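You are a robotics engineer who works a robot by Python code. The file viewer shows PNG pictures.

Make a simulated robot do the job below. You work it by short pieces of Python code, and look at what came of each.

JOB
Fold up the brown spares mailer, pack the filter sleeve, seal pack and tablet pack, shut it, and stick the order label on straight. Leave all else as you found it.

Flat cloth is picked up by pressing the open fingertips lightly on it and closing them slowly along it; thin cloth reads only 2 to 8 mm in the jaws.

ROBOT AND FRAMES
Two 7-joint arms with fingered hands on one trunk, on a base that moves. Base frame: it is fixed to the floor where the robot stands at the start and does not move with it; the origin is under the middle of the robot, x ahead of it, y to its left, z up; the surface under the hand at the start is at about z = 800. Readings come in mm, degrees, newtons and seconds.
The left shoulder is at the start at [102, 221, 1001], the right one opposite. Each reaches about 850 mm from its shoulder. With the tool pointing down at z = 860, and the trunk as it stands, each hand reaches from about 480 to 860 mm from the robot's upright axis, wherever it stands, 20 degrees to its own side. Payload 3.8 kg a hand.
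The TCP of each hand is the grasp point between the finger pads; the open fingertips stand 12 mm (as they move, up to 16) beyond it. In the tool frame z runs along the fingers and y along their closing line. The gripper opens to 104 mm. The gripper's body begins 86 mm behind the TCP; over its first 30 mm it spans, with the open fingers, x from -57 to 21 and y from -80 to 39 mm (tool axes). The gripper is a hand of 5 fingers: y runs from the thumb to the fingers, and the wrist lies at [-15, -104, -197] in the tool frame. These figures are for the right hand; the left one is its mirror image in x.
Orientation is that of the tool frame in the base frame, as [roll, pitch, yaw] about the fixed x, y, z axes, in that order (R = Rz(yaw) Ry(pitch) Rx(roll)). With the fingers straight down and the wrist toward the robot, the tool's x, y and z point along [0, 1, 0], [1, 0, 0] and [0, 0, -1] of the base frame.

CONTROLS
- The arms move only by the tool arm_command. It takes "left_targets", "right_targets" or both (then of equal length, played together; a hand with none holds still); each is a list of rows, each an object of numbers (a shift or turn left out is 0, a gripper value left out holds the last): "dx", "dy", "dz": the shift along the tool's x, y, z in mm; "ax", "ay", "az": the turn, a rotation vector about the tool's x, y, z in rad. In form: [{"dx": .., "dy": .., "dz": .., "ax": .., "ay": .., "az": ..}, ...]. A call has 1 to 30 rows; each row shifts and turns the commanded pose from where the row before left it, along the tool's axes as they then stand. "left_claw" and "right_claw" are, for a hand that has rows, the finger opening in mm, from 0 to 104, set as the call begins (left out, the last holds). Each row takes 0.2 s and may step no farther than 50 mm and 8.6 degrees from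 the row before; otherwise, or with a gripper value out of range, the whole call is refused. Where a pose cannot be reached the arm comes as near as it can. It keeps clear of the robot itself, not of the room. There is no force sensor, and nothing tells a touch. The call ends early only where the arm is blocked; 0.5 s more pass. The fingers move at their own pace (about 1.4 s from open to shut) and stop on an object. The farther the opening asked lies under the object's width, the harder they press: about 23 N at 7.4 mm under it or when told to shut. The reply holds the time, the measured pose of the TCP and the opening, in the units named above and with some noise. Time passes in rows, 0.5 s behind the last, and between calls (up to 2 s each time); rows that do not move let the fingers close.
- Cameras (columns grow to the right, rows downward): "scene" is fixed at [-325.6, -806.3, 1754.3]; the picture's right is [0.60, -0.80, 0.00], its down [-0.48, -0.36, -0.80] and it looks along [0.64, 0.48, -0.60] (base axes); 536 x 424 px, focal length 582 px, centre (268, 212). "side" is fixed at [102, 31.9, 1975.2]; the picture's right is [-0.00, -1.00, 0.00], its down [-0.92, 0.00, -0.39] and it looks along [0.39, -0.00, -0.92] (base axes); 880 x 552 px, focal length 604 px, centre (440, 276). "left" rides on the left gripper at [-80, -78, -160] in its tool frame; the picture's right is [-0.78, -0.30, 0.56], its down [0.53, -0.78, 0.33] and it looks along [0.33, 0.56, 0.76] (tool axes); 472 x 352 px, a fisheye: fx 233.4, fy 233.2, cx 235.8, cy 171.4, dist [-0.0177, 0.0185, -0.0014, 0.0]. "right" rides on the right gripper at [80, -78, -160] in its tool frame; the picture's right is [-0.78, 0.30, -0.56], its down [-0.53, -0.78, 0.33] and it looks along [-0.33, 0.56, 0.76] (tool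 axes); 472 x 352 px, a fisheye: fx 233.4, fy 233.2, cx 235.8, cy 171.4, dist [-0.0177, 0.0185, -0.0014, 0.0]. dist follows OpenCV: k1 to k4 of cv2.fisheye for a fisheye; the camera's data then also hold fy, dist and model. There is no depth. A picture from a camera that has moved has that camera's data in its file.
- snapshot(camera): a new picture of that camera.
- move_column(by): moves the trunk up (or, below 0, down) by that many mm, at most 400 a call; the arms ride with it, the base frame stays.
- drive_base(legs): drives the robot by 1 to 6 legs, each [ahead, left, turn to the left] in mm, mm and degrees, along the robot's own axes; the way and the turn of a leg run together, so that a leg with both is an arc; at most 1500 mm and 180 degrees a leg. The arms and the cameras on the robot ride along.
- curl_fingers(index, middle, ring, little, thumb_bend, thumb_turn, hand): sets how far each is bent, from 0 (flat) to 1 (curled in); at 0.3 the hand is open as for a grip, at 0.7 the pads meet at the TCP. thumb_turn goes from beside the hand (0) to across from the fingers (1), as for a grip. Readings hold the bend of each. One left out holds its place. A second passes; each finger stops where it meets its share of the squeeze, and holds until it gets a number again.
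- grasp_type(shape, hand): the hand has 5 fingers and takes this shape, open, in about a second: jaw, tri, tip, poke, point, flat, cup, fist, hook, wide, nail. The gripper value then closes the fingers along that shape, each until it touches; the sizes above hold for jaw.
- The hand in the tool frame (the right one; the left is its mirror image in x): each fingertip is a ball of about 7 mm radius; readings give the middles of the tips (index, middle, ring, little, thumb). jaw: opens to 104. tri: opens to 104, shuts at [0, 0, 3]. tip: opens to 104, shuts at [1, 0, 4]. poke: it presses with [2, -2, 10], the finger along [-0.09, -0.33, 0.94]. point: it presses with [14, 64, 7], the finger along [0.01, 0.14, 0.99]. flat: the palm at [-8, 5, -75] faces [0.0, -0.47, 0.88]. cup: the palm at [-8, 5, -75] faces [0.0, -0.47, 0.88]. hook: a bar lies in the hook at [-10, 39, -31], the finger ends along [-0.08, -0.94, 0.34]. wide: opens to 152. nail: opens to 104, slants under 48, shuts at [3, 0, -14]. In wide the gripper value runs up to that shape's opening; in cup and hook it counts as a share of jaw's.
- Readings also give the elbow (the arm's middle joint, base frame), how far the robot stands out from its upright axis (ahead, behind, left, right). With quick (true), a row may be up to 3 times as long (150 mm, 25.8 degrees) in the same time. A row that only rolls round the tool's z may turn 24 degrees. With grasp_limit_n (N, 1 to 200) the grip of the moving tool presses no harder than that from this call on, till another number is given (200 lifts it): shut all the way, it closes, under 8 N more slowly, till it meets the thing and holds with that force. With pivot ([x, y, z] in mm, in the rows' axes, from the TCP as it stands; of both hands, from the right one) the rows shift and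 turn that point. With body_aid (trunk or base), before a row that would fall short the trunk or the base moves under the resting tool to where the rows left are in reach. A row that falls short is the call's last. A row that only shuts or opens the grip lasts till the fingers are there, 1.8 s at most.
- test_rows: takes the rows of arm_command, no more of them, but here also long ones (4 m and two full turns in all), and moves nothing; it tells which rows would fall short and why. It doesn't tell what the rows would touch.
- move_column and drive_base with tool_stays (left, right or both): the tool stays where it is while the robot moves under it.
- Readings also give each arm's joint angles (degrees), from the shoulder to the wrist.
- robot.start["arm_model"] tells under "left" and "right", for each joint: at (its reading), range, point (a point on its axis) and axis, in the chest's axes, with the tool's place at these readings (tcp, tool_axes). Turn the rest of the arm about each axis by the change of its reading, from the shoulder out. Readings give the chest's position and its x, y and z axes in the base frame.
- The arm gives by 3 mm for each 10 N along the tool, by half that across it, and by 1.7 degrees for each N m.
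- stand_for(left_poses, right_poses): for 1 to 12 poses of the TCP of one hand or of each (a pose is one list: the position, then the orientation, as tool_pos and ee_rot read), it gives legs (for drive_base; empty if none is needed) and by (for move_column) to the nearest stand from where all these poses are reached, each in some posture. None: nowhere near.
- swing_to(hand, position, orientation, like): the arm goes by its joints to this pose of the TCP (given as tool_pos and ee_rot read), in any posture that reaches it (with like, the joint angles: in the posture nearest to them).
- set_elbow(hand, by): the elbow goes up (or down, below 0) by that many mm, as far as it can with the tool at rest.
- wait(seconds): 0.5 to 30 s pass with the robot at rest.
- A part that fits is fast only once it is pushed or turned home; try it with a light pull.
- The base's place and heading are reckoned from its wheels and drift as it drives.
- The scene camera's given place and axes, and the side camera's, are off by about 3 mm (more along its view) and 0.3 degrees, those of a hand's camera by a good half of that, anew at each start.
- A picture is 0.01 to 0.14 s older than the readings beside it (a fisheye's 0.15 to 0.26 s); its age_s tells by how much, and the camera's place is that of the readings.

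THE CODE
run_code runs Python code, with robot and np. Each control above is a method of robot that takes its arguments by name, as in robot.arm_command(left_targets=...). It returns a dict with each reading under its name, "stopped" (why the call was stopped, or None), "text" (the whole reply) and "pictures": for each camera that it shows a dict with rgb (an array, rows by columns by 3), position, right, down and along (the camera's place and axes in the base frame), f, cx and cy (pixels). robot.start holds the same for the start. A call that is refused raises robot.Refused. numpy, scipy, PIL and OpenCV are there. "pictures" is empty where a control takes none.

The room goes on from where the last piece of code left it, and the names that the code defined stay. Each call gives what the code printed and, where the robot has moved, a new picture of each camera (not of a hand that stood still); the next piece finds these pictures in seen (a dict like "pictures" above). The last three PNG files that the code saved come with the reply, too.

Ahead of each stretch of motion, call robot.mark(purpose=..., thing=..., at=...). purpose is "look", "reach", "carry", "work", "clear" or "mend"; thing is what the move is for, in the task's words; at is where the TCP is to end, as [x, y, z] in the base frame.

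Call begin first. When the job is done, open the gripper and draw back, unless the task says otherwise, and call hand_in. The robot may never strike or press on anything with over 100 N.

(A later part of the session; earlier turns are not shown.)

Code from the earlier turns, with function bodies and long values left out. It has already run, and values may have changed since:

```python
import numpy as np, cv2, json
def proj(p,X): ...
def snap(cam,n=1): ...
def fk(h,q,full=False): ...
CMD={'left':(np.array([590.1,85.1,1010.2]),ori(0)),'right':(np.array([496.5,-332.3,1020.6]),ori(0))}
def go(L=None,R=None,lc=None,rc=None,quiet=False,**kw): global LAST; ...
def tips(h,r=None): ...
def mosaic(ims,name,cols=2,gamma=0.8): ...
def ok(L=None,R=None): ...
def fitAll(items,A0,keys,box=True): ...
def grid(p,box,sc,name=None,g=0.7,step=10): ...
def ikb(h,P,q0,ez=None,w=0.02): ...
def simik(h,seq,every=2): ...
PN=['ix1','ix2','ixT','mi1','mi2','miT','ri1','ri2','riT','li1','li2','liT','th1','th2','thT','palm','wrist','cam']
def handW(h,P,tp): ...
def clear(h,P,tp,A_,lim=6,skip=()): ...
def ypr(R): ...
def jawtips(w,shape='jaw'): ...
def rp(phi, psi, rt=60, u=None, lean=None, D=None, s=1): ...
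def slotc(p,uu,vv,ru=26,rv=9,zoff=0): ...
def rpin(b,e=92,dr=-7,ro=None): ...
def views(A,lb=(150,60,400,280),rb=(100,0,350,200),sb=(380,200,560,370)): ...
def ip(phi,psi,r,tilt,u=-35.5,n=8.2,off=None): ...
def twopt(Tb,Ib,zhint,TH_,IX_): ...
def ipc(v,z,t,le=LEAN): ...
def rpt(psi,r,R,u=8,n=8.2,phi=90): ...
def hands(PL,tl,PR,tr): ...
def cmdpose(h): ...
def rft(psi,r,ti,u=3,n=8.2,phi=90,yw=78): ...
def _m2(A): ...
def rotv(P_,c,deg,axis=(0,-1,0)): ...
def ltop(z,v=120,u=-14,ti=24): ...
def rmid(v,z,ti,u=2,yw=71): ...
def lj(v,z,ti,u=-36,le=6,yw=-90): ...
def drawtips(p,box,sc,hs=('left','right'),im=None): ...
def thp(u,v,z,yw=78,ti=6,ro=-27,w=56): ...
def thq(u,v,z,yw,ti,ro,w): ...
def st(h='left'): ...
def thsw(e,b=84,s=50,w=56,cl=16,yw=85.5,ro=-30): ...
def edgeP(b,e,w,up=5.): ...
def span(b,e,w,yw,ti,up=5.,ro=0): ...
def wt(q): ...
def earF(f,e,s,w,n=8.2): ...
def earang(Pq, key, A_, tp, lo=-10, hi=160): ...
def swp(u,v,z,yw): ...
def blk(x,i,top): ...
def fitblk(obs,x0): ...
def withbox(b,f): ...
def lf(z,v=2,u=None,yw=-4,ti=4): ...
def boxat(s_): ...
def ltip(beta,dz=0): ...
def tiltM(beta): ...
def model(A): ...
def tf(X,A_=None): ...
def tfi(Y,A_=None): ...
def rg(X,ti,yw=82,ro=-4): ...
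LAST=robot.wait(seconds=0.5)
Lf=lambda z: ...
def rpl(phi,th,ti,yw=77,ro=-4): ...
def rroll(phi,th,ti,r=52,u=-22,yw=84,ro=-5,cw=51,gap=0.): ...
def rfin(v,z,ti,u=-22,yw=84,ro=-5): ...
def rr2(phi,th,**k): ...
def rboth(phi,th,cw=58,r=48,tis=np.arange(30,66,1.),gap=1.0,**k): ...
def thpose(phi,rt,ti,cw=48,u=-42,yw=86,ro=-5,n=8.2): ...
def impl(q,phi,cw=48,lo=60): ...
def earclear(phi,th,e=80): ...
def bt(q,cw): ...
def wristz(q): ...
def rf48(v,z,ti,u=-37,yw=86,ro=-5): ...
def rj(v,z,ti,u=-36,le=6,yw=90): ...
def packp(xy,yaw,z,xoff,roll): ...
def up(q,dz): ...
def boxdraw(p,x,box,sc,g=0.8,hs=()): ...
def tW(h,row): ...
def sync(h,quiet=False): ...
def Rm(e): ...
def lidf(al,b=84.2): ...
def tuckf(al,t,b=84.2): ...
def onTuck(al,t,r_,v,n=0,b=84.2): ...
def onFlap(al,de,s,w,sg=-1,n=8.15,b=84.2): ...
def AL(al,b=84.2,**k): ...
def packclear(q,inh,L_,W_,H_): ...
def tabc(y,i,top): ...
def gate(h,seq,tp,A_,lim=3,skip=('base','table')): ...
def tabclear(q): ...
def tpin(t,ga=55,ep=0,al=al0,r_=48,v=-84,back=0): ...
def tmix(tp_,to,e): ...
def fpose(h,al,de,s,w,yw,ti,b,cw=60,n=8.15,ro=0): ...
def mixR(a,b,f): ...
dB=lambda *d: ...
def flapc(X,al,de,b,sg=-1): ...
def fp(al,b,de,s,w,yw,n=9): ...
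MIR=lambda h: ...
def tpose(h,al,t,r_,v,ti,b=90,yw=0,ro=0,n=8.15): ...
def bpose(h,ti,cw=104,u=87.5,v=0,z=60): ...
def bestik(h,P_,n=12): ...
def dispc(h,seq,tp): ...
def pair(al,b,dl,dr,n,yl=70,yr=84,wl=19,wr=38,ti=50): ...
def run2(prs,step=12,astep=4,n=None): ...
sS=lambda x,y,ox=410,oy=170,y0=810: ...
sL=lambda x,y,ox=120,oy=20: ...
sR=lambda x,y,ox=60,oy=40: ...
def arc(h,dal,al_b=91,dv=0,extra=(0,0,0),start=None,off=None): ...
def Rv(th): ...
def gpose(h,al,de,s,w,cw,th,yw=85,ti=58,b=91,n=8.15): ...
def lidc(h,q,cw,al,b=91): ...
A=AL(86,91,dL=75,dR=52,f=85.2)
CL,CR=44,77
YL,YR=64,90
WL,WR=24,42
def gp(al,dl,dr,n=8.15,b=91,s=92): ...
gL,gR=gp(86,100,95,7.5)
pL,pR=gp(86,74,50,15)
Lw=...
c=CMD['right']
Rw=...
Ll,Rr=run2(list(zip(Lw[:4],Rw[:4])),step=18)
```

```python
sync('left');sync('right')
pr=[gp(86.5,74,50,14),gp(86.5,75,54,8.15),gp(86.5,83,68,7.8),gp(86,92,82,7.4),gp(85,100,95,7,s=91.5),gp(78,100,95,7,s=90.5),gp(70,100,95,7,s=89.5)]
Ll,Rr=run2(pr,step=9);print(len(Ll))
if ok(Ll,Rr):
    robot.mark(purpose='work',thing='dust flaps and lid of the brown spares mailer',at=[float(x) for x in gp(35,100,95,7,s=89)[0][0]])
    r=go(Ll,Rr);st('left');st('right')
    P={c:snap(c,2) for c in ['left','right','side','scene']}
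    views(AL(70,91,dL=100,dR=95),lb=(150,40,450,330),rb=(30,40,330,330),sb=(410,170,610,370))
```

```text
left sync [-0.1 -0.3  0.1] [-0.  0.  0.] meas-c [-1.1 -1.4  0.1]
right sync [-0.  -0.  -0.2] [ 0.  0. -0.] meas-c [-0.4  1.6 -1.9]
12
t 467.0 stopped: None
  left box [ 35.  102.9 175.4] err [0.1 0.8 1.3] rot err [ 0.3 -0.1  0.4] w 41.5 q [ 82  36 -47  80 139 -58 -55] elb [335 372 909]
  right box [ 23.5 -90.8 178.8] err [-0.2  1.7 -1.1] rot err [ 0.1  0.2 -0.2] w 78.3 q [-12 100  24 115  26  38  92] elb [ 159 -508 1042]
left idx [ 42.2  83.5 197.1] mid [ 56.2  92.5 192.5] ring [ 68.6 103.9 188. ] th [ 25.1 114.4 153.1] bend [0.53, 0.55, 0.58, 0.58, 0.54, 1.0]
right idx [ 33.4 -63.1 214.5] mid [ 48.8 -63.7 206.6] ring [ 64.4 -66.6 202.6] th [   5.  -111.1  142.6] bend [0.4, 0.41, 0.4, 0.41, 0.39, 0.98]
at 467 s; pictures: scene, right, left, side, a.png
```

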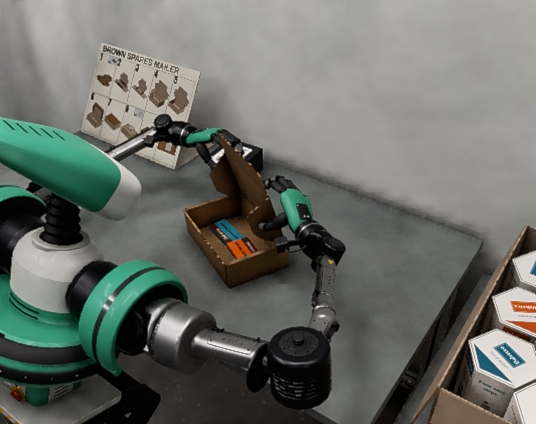

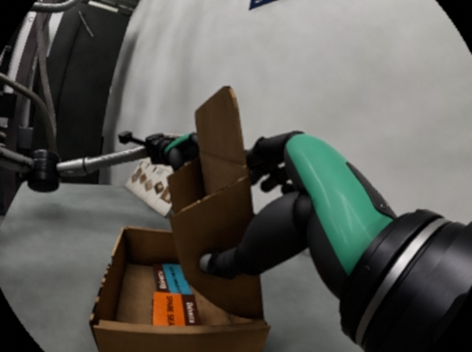

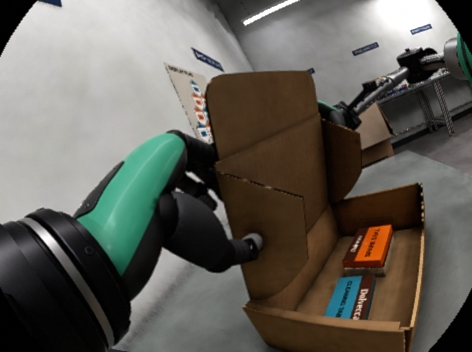

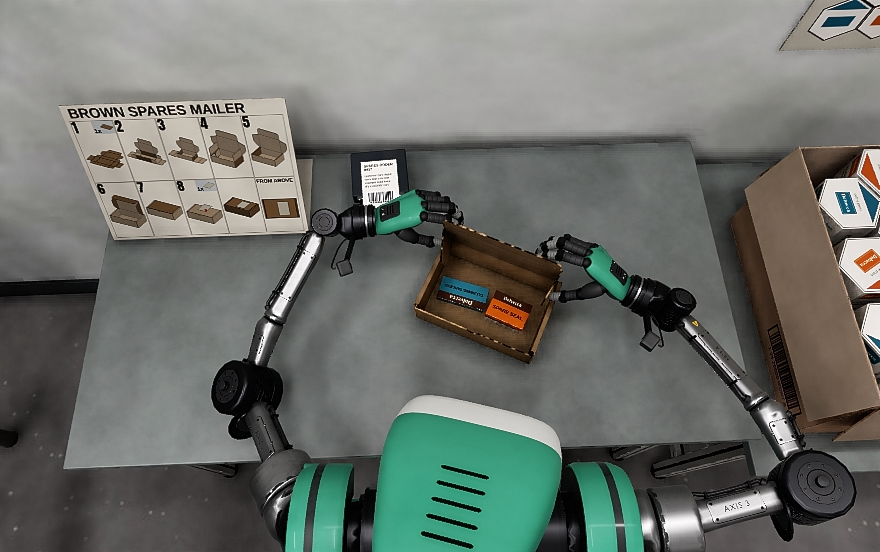

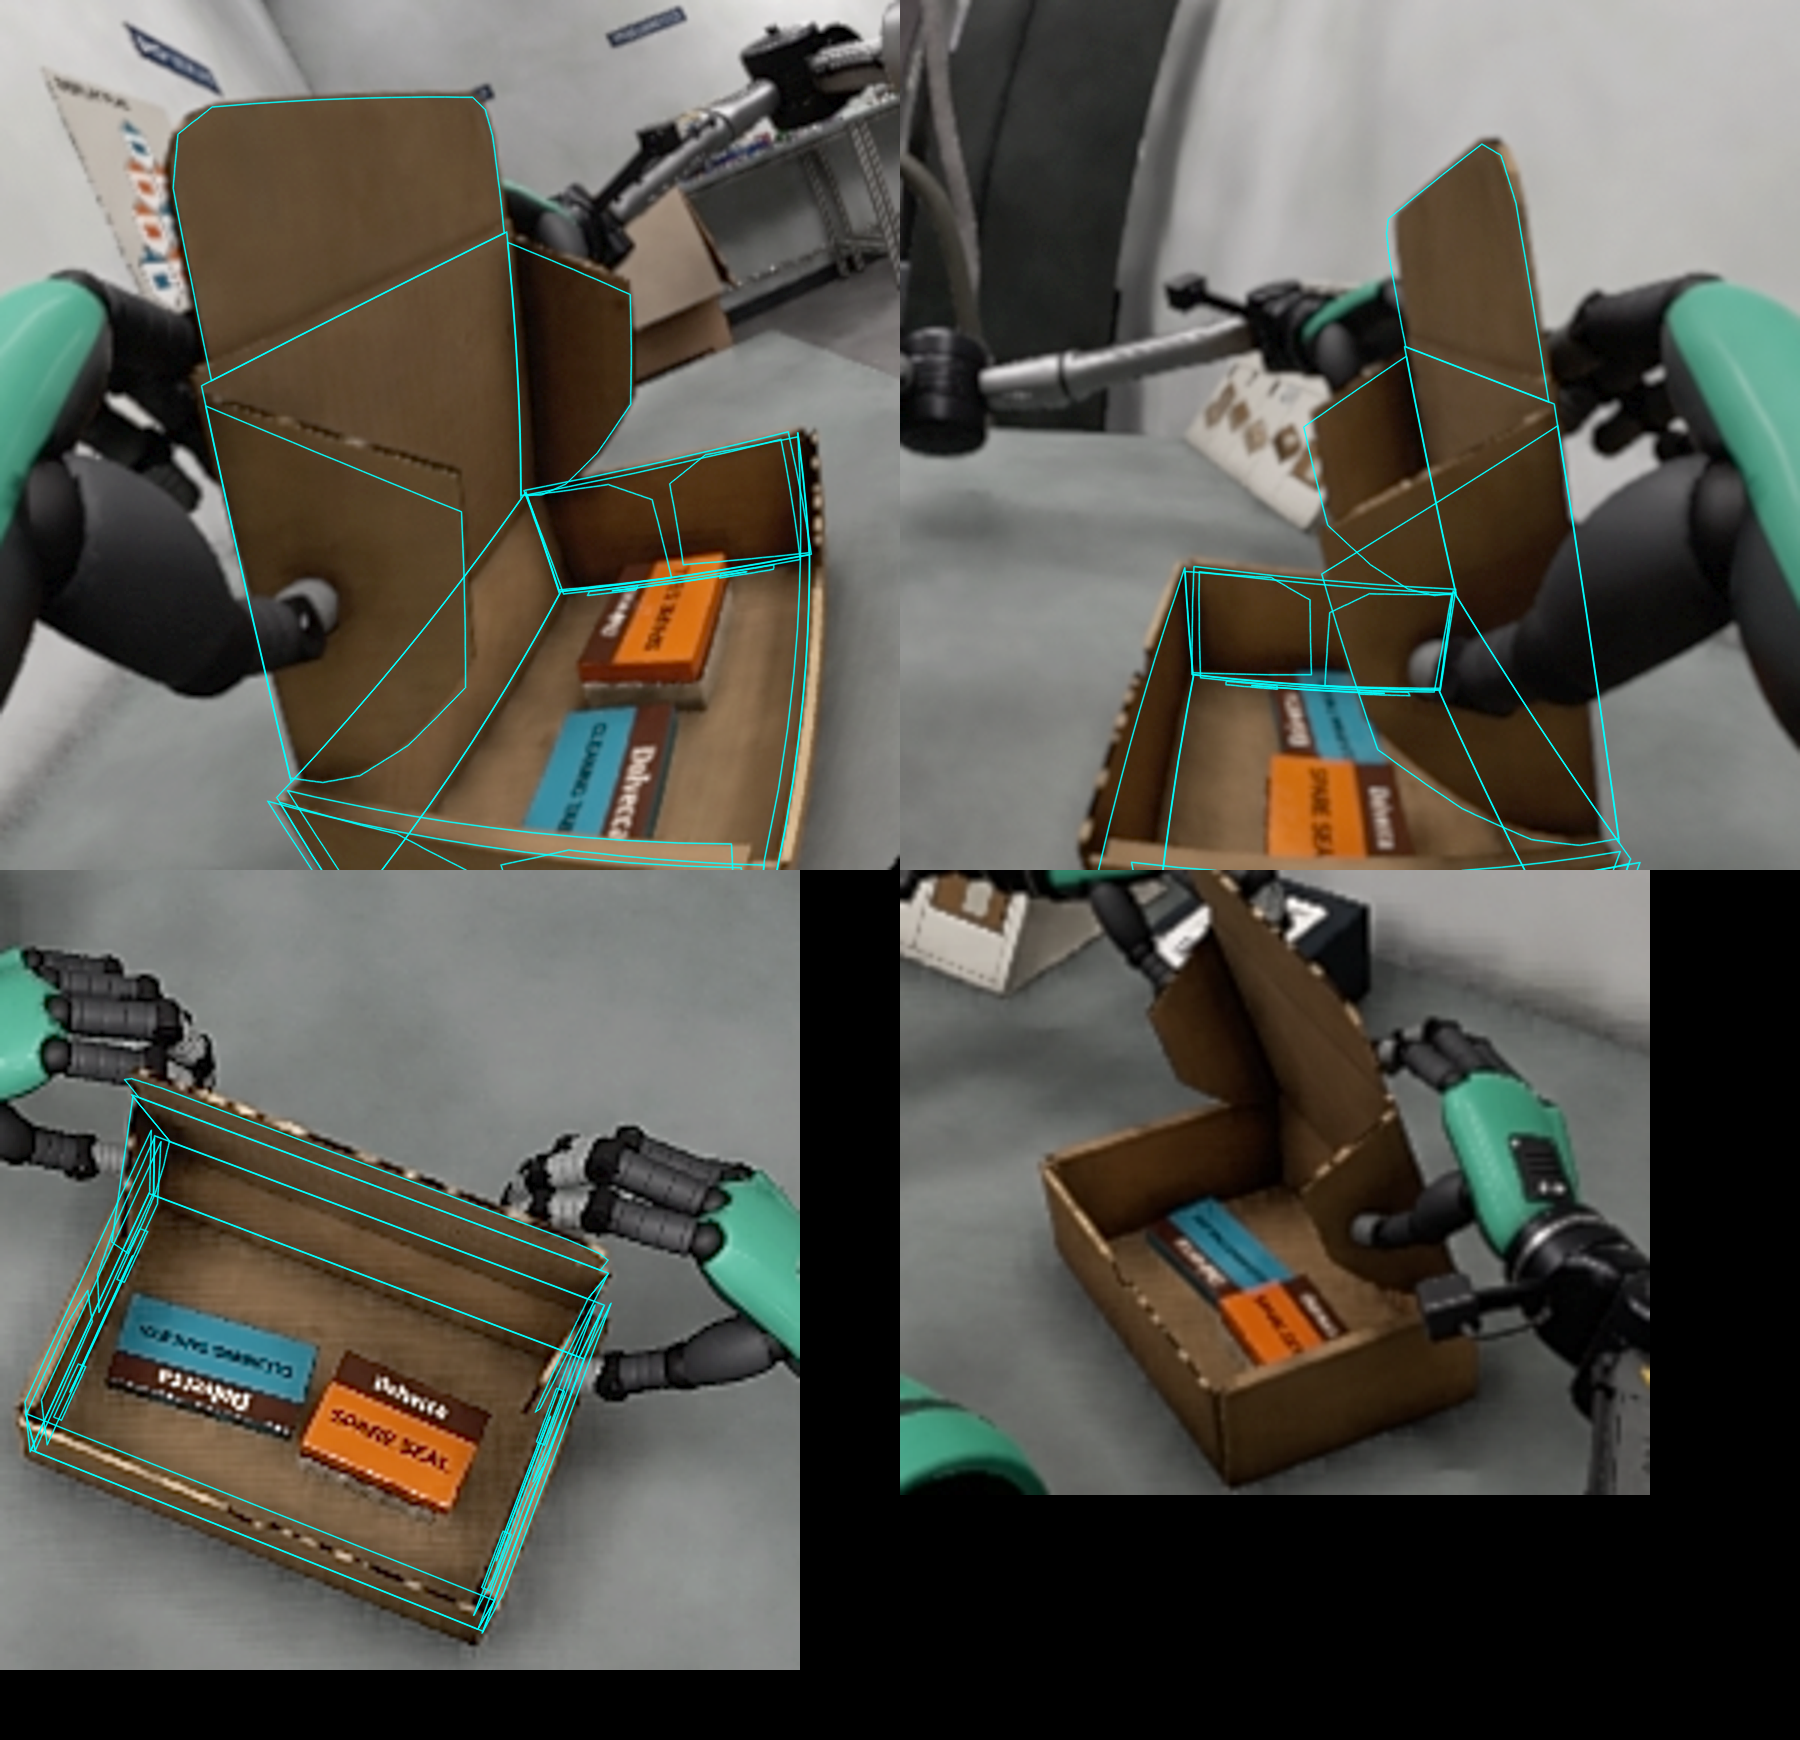

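```python
def gp(al,dl,dr,n=8.15,b=91,s=92):
    return gpose('left',al,dl,s,WL,CL,al-58,yw=YL,b=b,n=n),gpose('right',al,dr,s,WR,CR,al-45,yw=YR,b=b,n=n)
pr=[gp(62,100,95,7,s=89),gp(52,100,95,7,s=88.5),gp(42,100,95,7,s=88)]
Ll,Rr=run2(pr,step=11);print(len(Ll))
for h,q,cw in (('left',Ll[-1],CL),('right',Rr[-1],CR)): print(h,clear(h,q,jawtips(cw),AL(42,91,dL=100,dR=95),25)[:7])
if ok(Ll,Rr):
    r=go(Ll,Rr);st('left');st('right')
    P={c:snap(c,2) for c in ['left','right','side','scene']}
    views(AL(42,91,dL=104,dR=96),lb=(150,40,450,330),rb=(30,40,330,330),sb=(400,190,600,390))
```

```text
6
left [(-1.3, 'dL', 'thT'), (1.5, 'l', 'ixT'), (4.2, 't', 'ix2'), (4.8, 't', 'ix1'), (5.2, 'l', 'ix2'), (7.4, 't', 'ixT'), (7.7, 'l', 'ix1')]
right [(-1.2, 'dR', 'thT'), (0.8, 'l', 'ixT'), (2.2, 't', 'ixT'), (10.0, 't', 'ix2'), (11.0, 'l', 'ix2'), (12.5, 'l', 'miT'), (14.7, 't', 'ix1')]
STOPPED t: 469.3
left_tool_pos: [580.5, 27.2, 959.9]
left_ee_rot: [119.8, -6.2, 3.2]
left_width: 42.9
left_shape: jaw
left_bend: [0.54, 0.54, 0.58, 0.58, 0.53, 1.0]
left_fingertips: [[-5.9, 27.5, 3.6], [10.6, 27.9, 3.7], [27.5, 23.0, 0.3], [41.9, 25.0, -12.2], [0.5, -30.3, 3.0]]
left_joint angles: [71.0, 40.1, -41.7, 88.9, 146.0, -55.4, -78.6]
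left_elbow: [303.8, 393.6, 875.3]
right_tool_pos: [495.6, -150.8, 958.0]
right_ee_rot: [122.1, -6.7, 157.0]
right_width: 77.5
right_shape: wide
right_bend: [0.41, 0.41, 0.4, 0.41, 0.4, 0.99]
right_fingertips: [[6.4, 45.3, 3.9], [-11.0, 44.8, 4.0], [-26.8, 45.9, 0.0], [-41.8, 45.7, -14.2], [0.7, -47.6, 2.9]]
right_joint angles: [-8.5, 90.6, 21.5, 122.2, 13.1, 35.2, 80.9]
right_elbow: [132.1, -514.0, 1005.9]
left joints allow a turn about the tool's z of: [120.0, -50.0]
right joints allow a turn about the tool's z of: [30.0, -310.0]
trunk travel left (down, up): [-102.0, 354.0]
robot x, y, heading: [-2.5, 1.8, -0.0]
stands out: [634.0, 316.0, 474.0, 579.0]
chest position: [62.6, -0.5, 1015.9]
chest axes: [[0.9471, 0.0001, -0.3211], [-0.0001, 1.0, 0.0001], [0.3211, 0.0, 0.9471]]
stopped in row 6 (left hand): the arm was blocked; the commanded pose is now the measured one
t 469.3 stopped: stopped in row 6 (left hand): the arm was blocked; the commanded pose is now the measured one
  left box [  5.  104.2 159.9] err [10.9 -2.3 18.6] rot err [4.4 8.4 0.1] w 42.9 q [ 71  40 -42  89 146 -55 -79] elb [304 394 875]
  right box [ -3.8 -92.8 158. ] err [13.1 -6.1 16.6] rot err [ 3.7  9.  -0.1] w 77.5 q [ -8  91  22 122  13  35  81] elb [ 132 -514 1006]
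left idx [  5.   85.5 181.2] mid [ 19.9  92.5 183.3] ring [ 32.8 104.8 182.6] th [  2.7 116.9 132.3] bend [0.54, 0.54, 0.58, 0.58, 0.53, 1.0]
right idx [ -5.9 -65.4 194.8] mid [ 11.3 -65.6 192.3] ring [ 27.4 -68.4 193.5] th [  -9.4 -115.6  116.5] bend [0.41, 0.41, 0.4, 0.41, 0.4, 0.99]
at 469 s; pictures: scene, right, left, side, a.png
```

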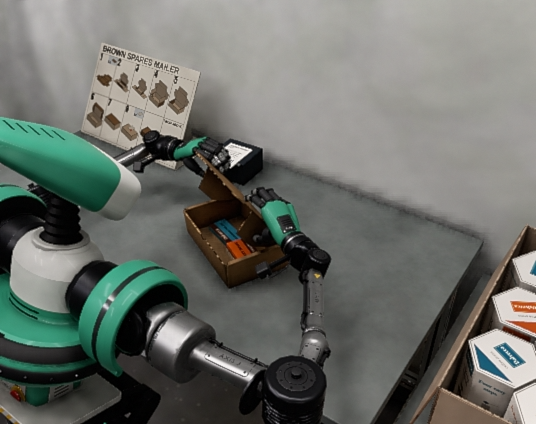

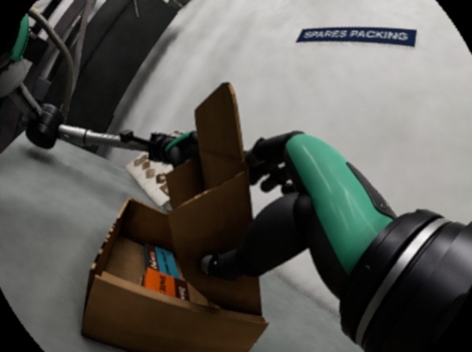

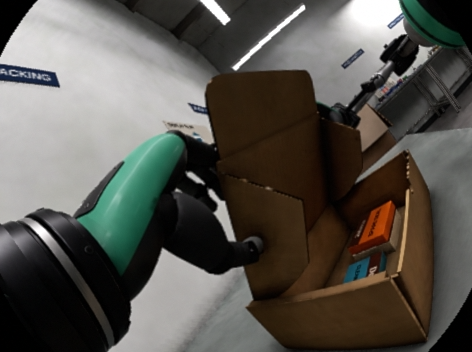

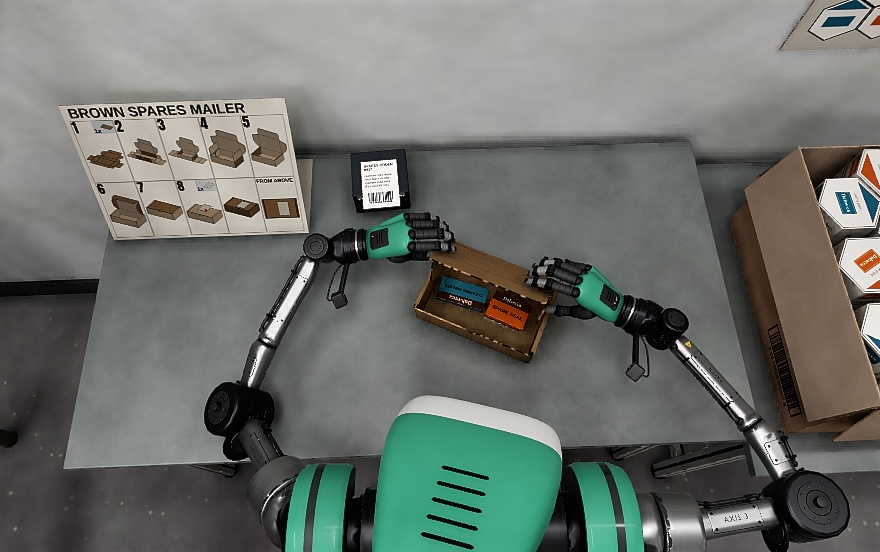

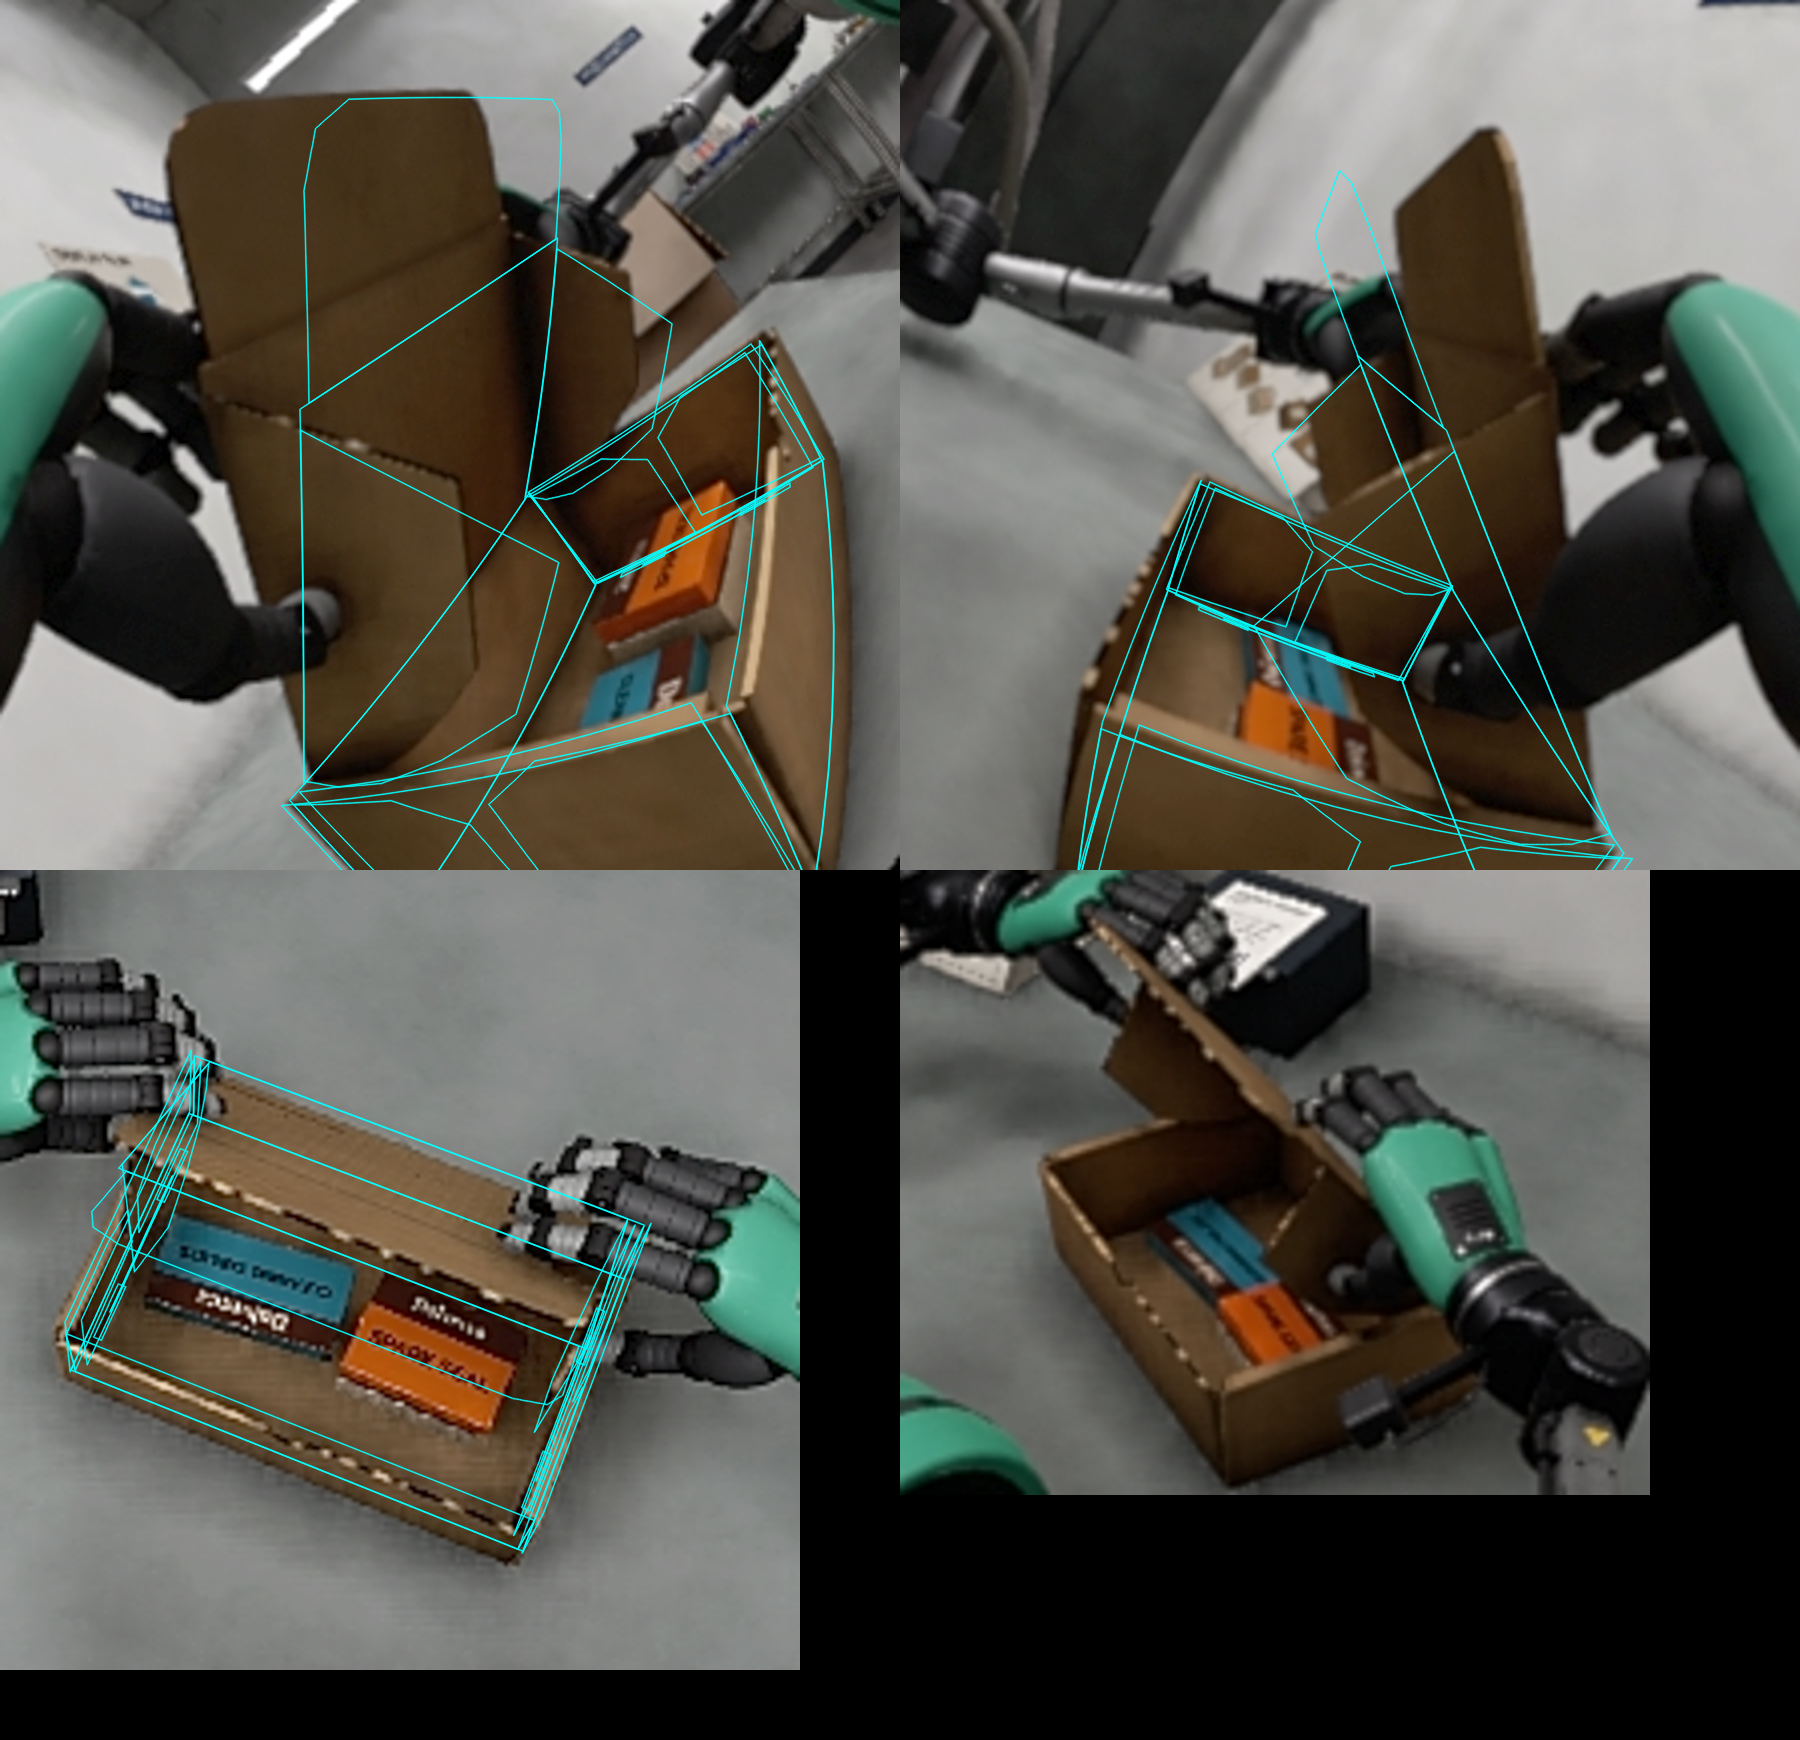

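```python
sync('left');sync('right')
q=np.array(LAST['left_joint angles']);cp=np.array(LAST['chest position']);C=np.array(LAST['chest axes']).T
for P_ in [CMD['left']]+Ll[3:]:
    q,e,el=ikb('left',P_,q);pos,Rt,pts,axs=fk('left',q,True);X,r_,nm=handW('left',P_,jawtips(CL));i=np.argmin(X[:,2]-r_)
    print(q.round(0),el.round(0),'elbow axis',(C@axs[3]).round(2),'lowest hand point',PN[nm[i]],round(X[i,2]-r_[i]))
for ez in (920,960,1000):
    q=np.array(LAST['left_joint angles'])
    for _ in range(4): q,e,el=ikb('left',CMD['left'],q,ez=ez,w=0.005)
    print(ez,q.round(0),round(e,1),el.round(0))
Rc=P['right'];print(proj(Rc,np.array(LAST['left_elbow'])),proj(Rc,np.array([304,394,797.7])))
mosaic([grid(Rc,(0,60,140,200),6,step=20,g=0.6),grid(P['side'],(180,330,330,480),5.6,step=20,g=0.6),grid(Rc,(150,220,300,352),6,step=20,g=0.55),grid(P['left'],(230,220,380,352),6,step=20,g=0.55)],'a.png',gamma=1)
```

```text
left sync [12.  -2.2 17. ] [4.2 8.5 0.2] meas-c [-1.1 -0.1  1.5]
right sync [11.6 -5.7 16. ] [3.7 9.  0.1] meas-c [ 1.5 -0.4  0.5]
[ 71.  40. -42.  89. 146. -56. -79.] [300. 394. 876.] elbow axis [-0.  -0.6 -0.8] lowest hand point th2 924
[ 69.  40. -41.  89. 147. -56. -81.] [298. 392. 870.] elbow axis [-0.  -0.6 -0.8] lowest hand point wrist 916
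[ 66.  39. -39.  90. 147. -56. -87.] [290. 392. 859.] elbow axis [-0.1 -0.6 -0.8] lowest hand point wrist 902
[ 63.  39. -37.  91. 148. -57. -91.] [284. 391. 851.] elbow axis [-0.1 -0.6 -0.8] lowest hand point cam 890
920 [ 82.  47. -59.  89. 163. -51. -90.] 0.0 [302. 417. 920.]
960 [ 83.  47. -60.  89. 164. -51. -90.] 0.1 [302. 417. 922.]
1000 [ 83.  47. -60.  89. 164. -51. -90.] 0.1 [302. 417. 922.]
[[ 44.8 127.4]] [[ 34.8 154.1]]
at 469 s; pictures: scene, side, a.png
```

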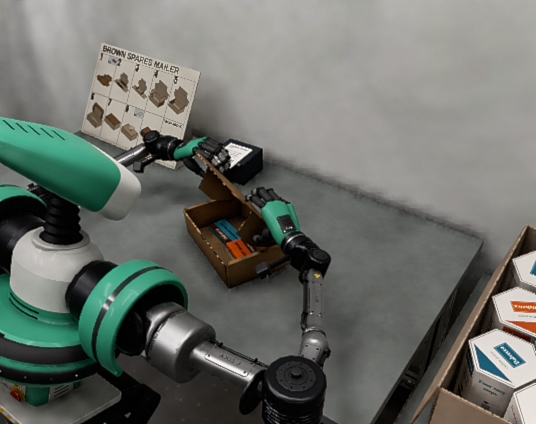

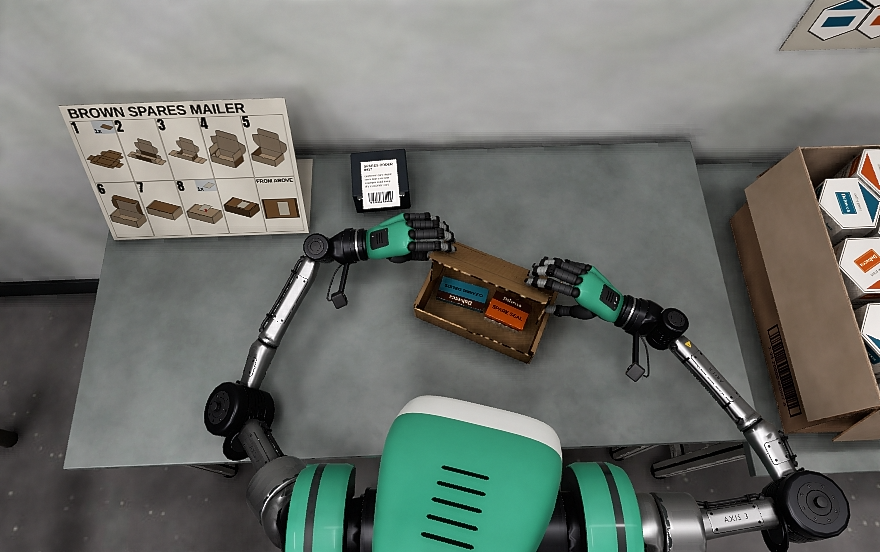

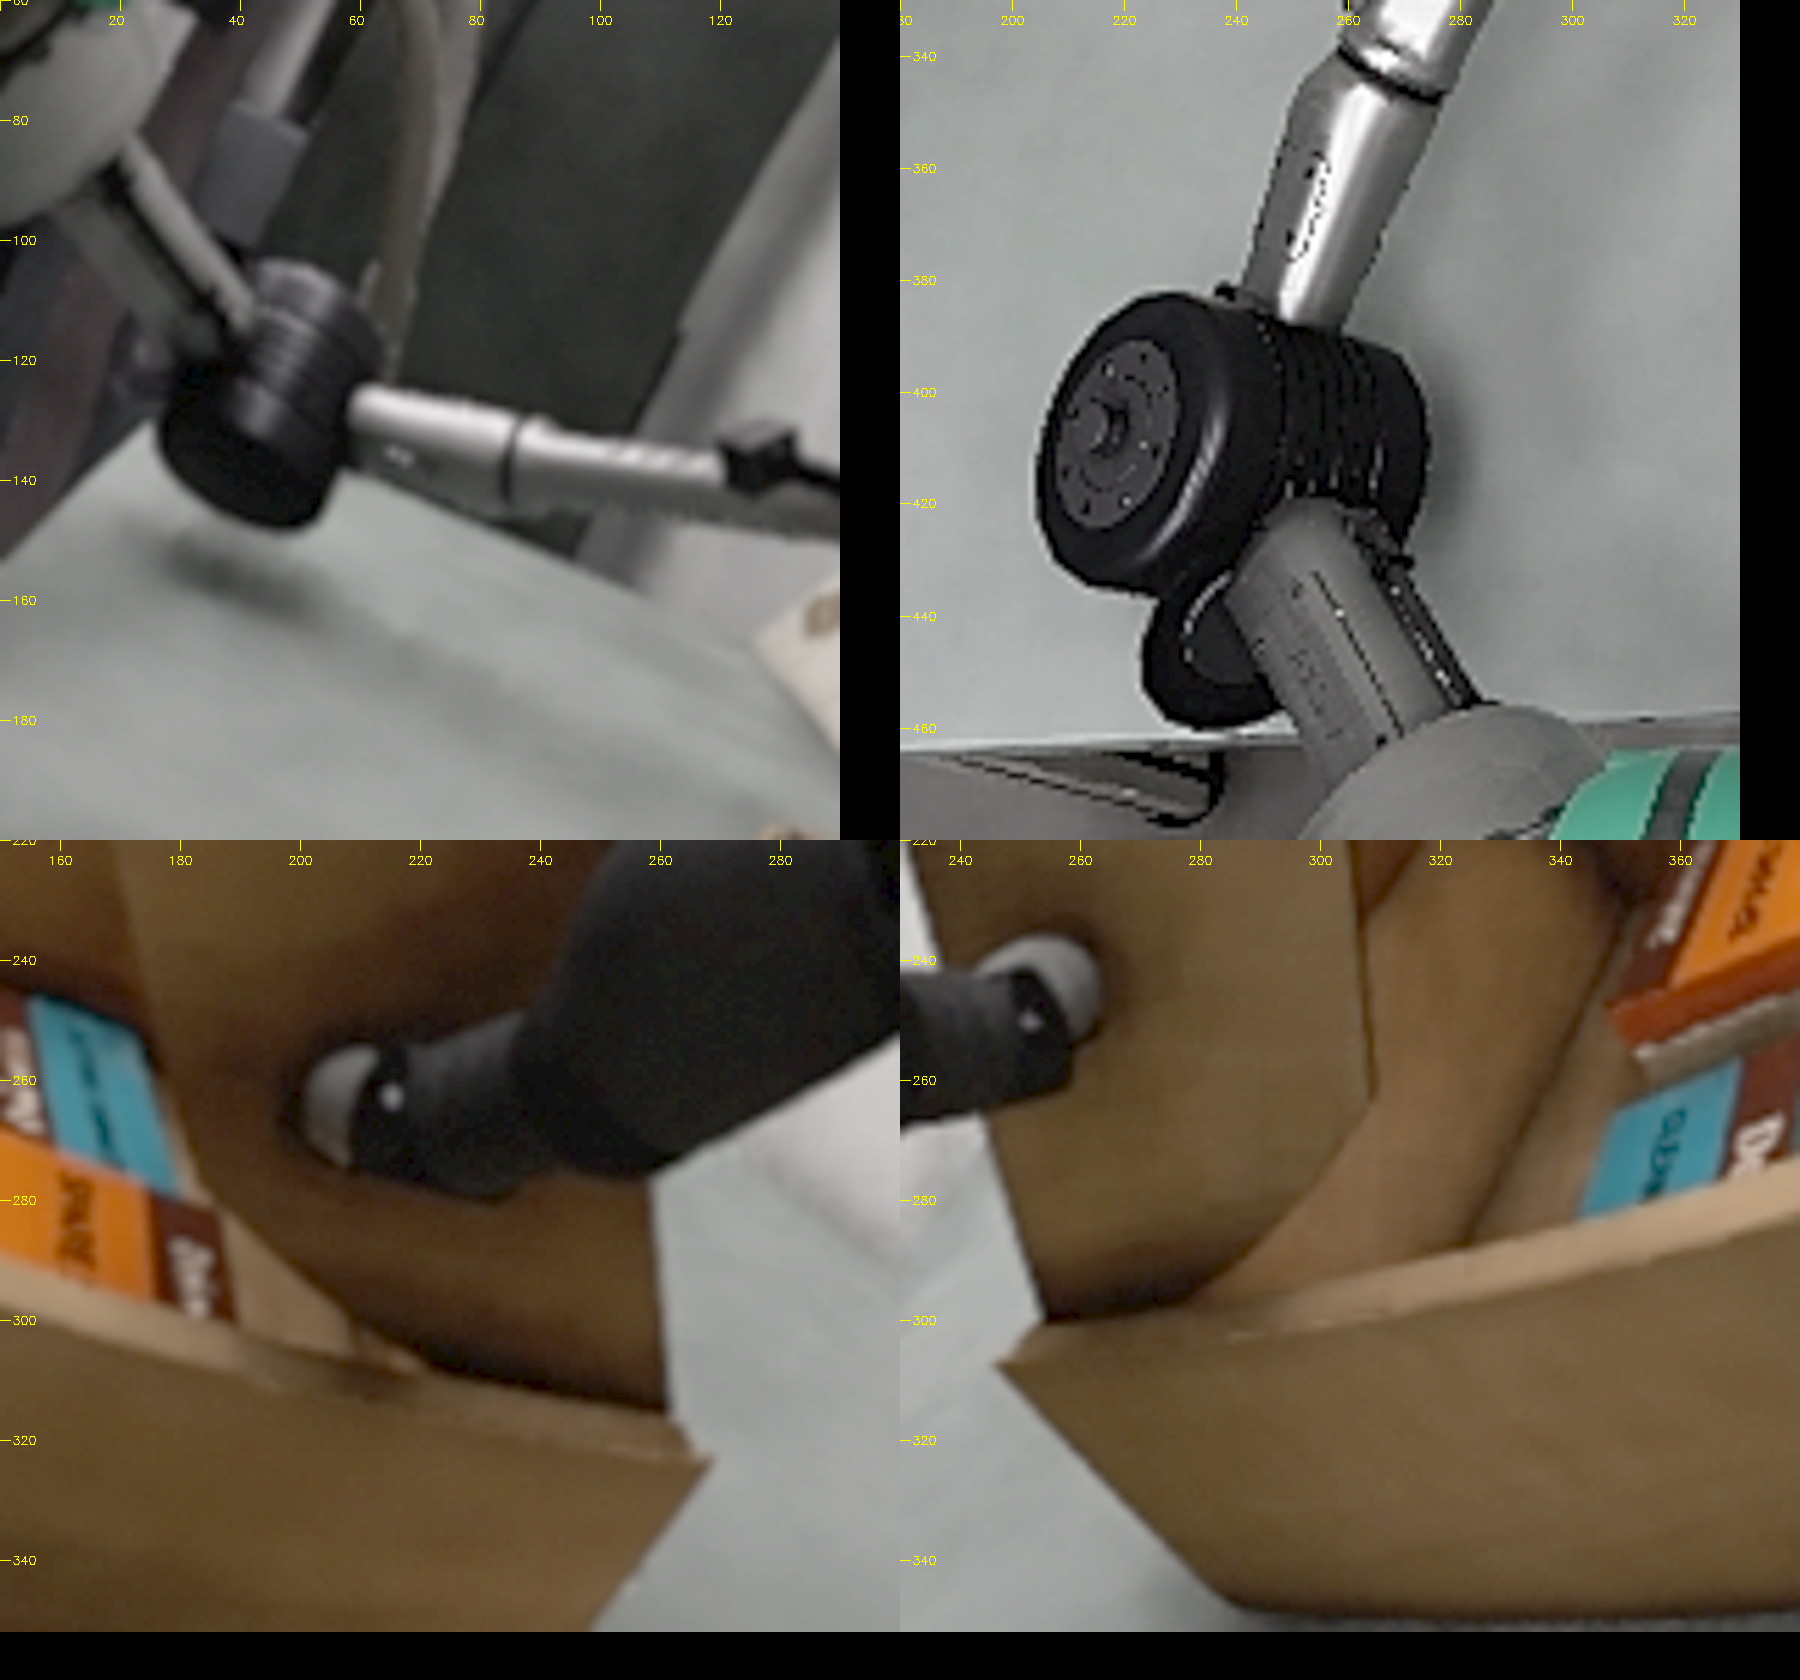

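```python
S=P['side'];Rc=P['right'];Lc=P['left']
l_=lambda x,y:sL(x,y,150,40);r_=lambda x,y:sR(x,y,30,40);s_=lambda x,y:sS(x,y,400,190,870)
it=[(s_(516,1562),'sR',0),(s_(517,1525),'f',1),(s_(57,1342),'f',2),(s_(60,1378),'f',3),
(l_(200,372),'l',2),(l_(505,222),'l',1),(l_(630,271),'dR',5),(l_(638,385),'dR',4),(l_(458,478),'dL',5),(l_(478,660),'dL',4),(l_(305,778),'l',3),
(r_(1412,342),'l',2),(r_(1550,370),'l',1),(r_(1305,393),'dL',5),(r_(1322,512),'dR',5),(r_(1357,724),'dR',4),(r_(1596,825),'l',0)]
A1=fitAll(it,AL(52,91,dL=104,dR=96),['b','l','dR','dL','f']);al=180-A1['b']-A1['l'];print(al)
print('thumbs',flapc(tips('left')[4],al,A1['dL'],A1['b'],sg=1),flapc(tips('right')[4],al,A1['dR'],A1['b']))
H,es,en=lidf(al,A1['b'])
for h in ('left','right'): X=tips(h)-H;print(h,np.c_[X@es,X[:,1],-X@en].round(1)[:3])
views(A1,lb=(150,40,450,330),rb=(30,40,330,330),sb=(400,190,600,390))
```

```text
{'o': array([530.1, -62.9, 800. ]), 'a': np.float64(-23.426491387737798)} {'dL': 102.4, 'b': 92.4, 'l': 31.6, 'f': 85.6, 'efL': 90, 'efR': 90, 'ebL': 90, 'iL': 180, 'sL': 90, 'ebR': 90, 'tb': 0, 'tp': 0, 'sR': 90, 'iR': 180, 't': 0, 'dR': 90.3} res [-0.9  0.5  1.9  1.5 -0.  -0.6  1.8  0.1 -2.9  2.  -2.1  1.  -0.6  0.8  0.1 -0.6  0.1 -0.3  0.7  0.7  2.6  2.2 -0.6 -3.2  2.4  0.9  0.1  3.7 -2.8  6.3 -0.6 -0.5 -1.9  2.6]
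55.99999999999999
thumbs [86.8 22.1  8.6] [79.4 40.6  5.8]
left [[125.9  84.    6.1]
 [119.4  91.1  19.5]
 [111.6 103.5  29.7]]
right [[142.5 -67.    5.7]
 [130.8 -67.1  18.6]
 [122.8 -69.8  32.6]]
at 469 s; pictures: a.png
```

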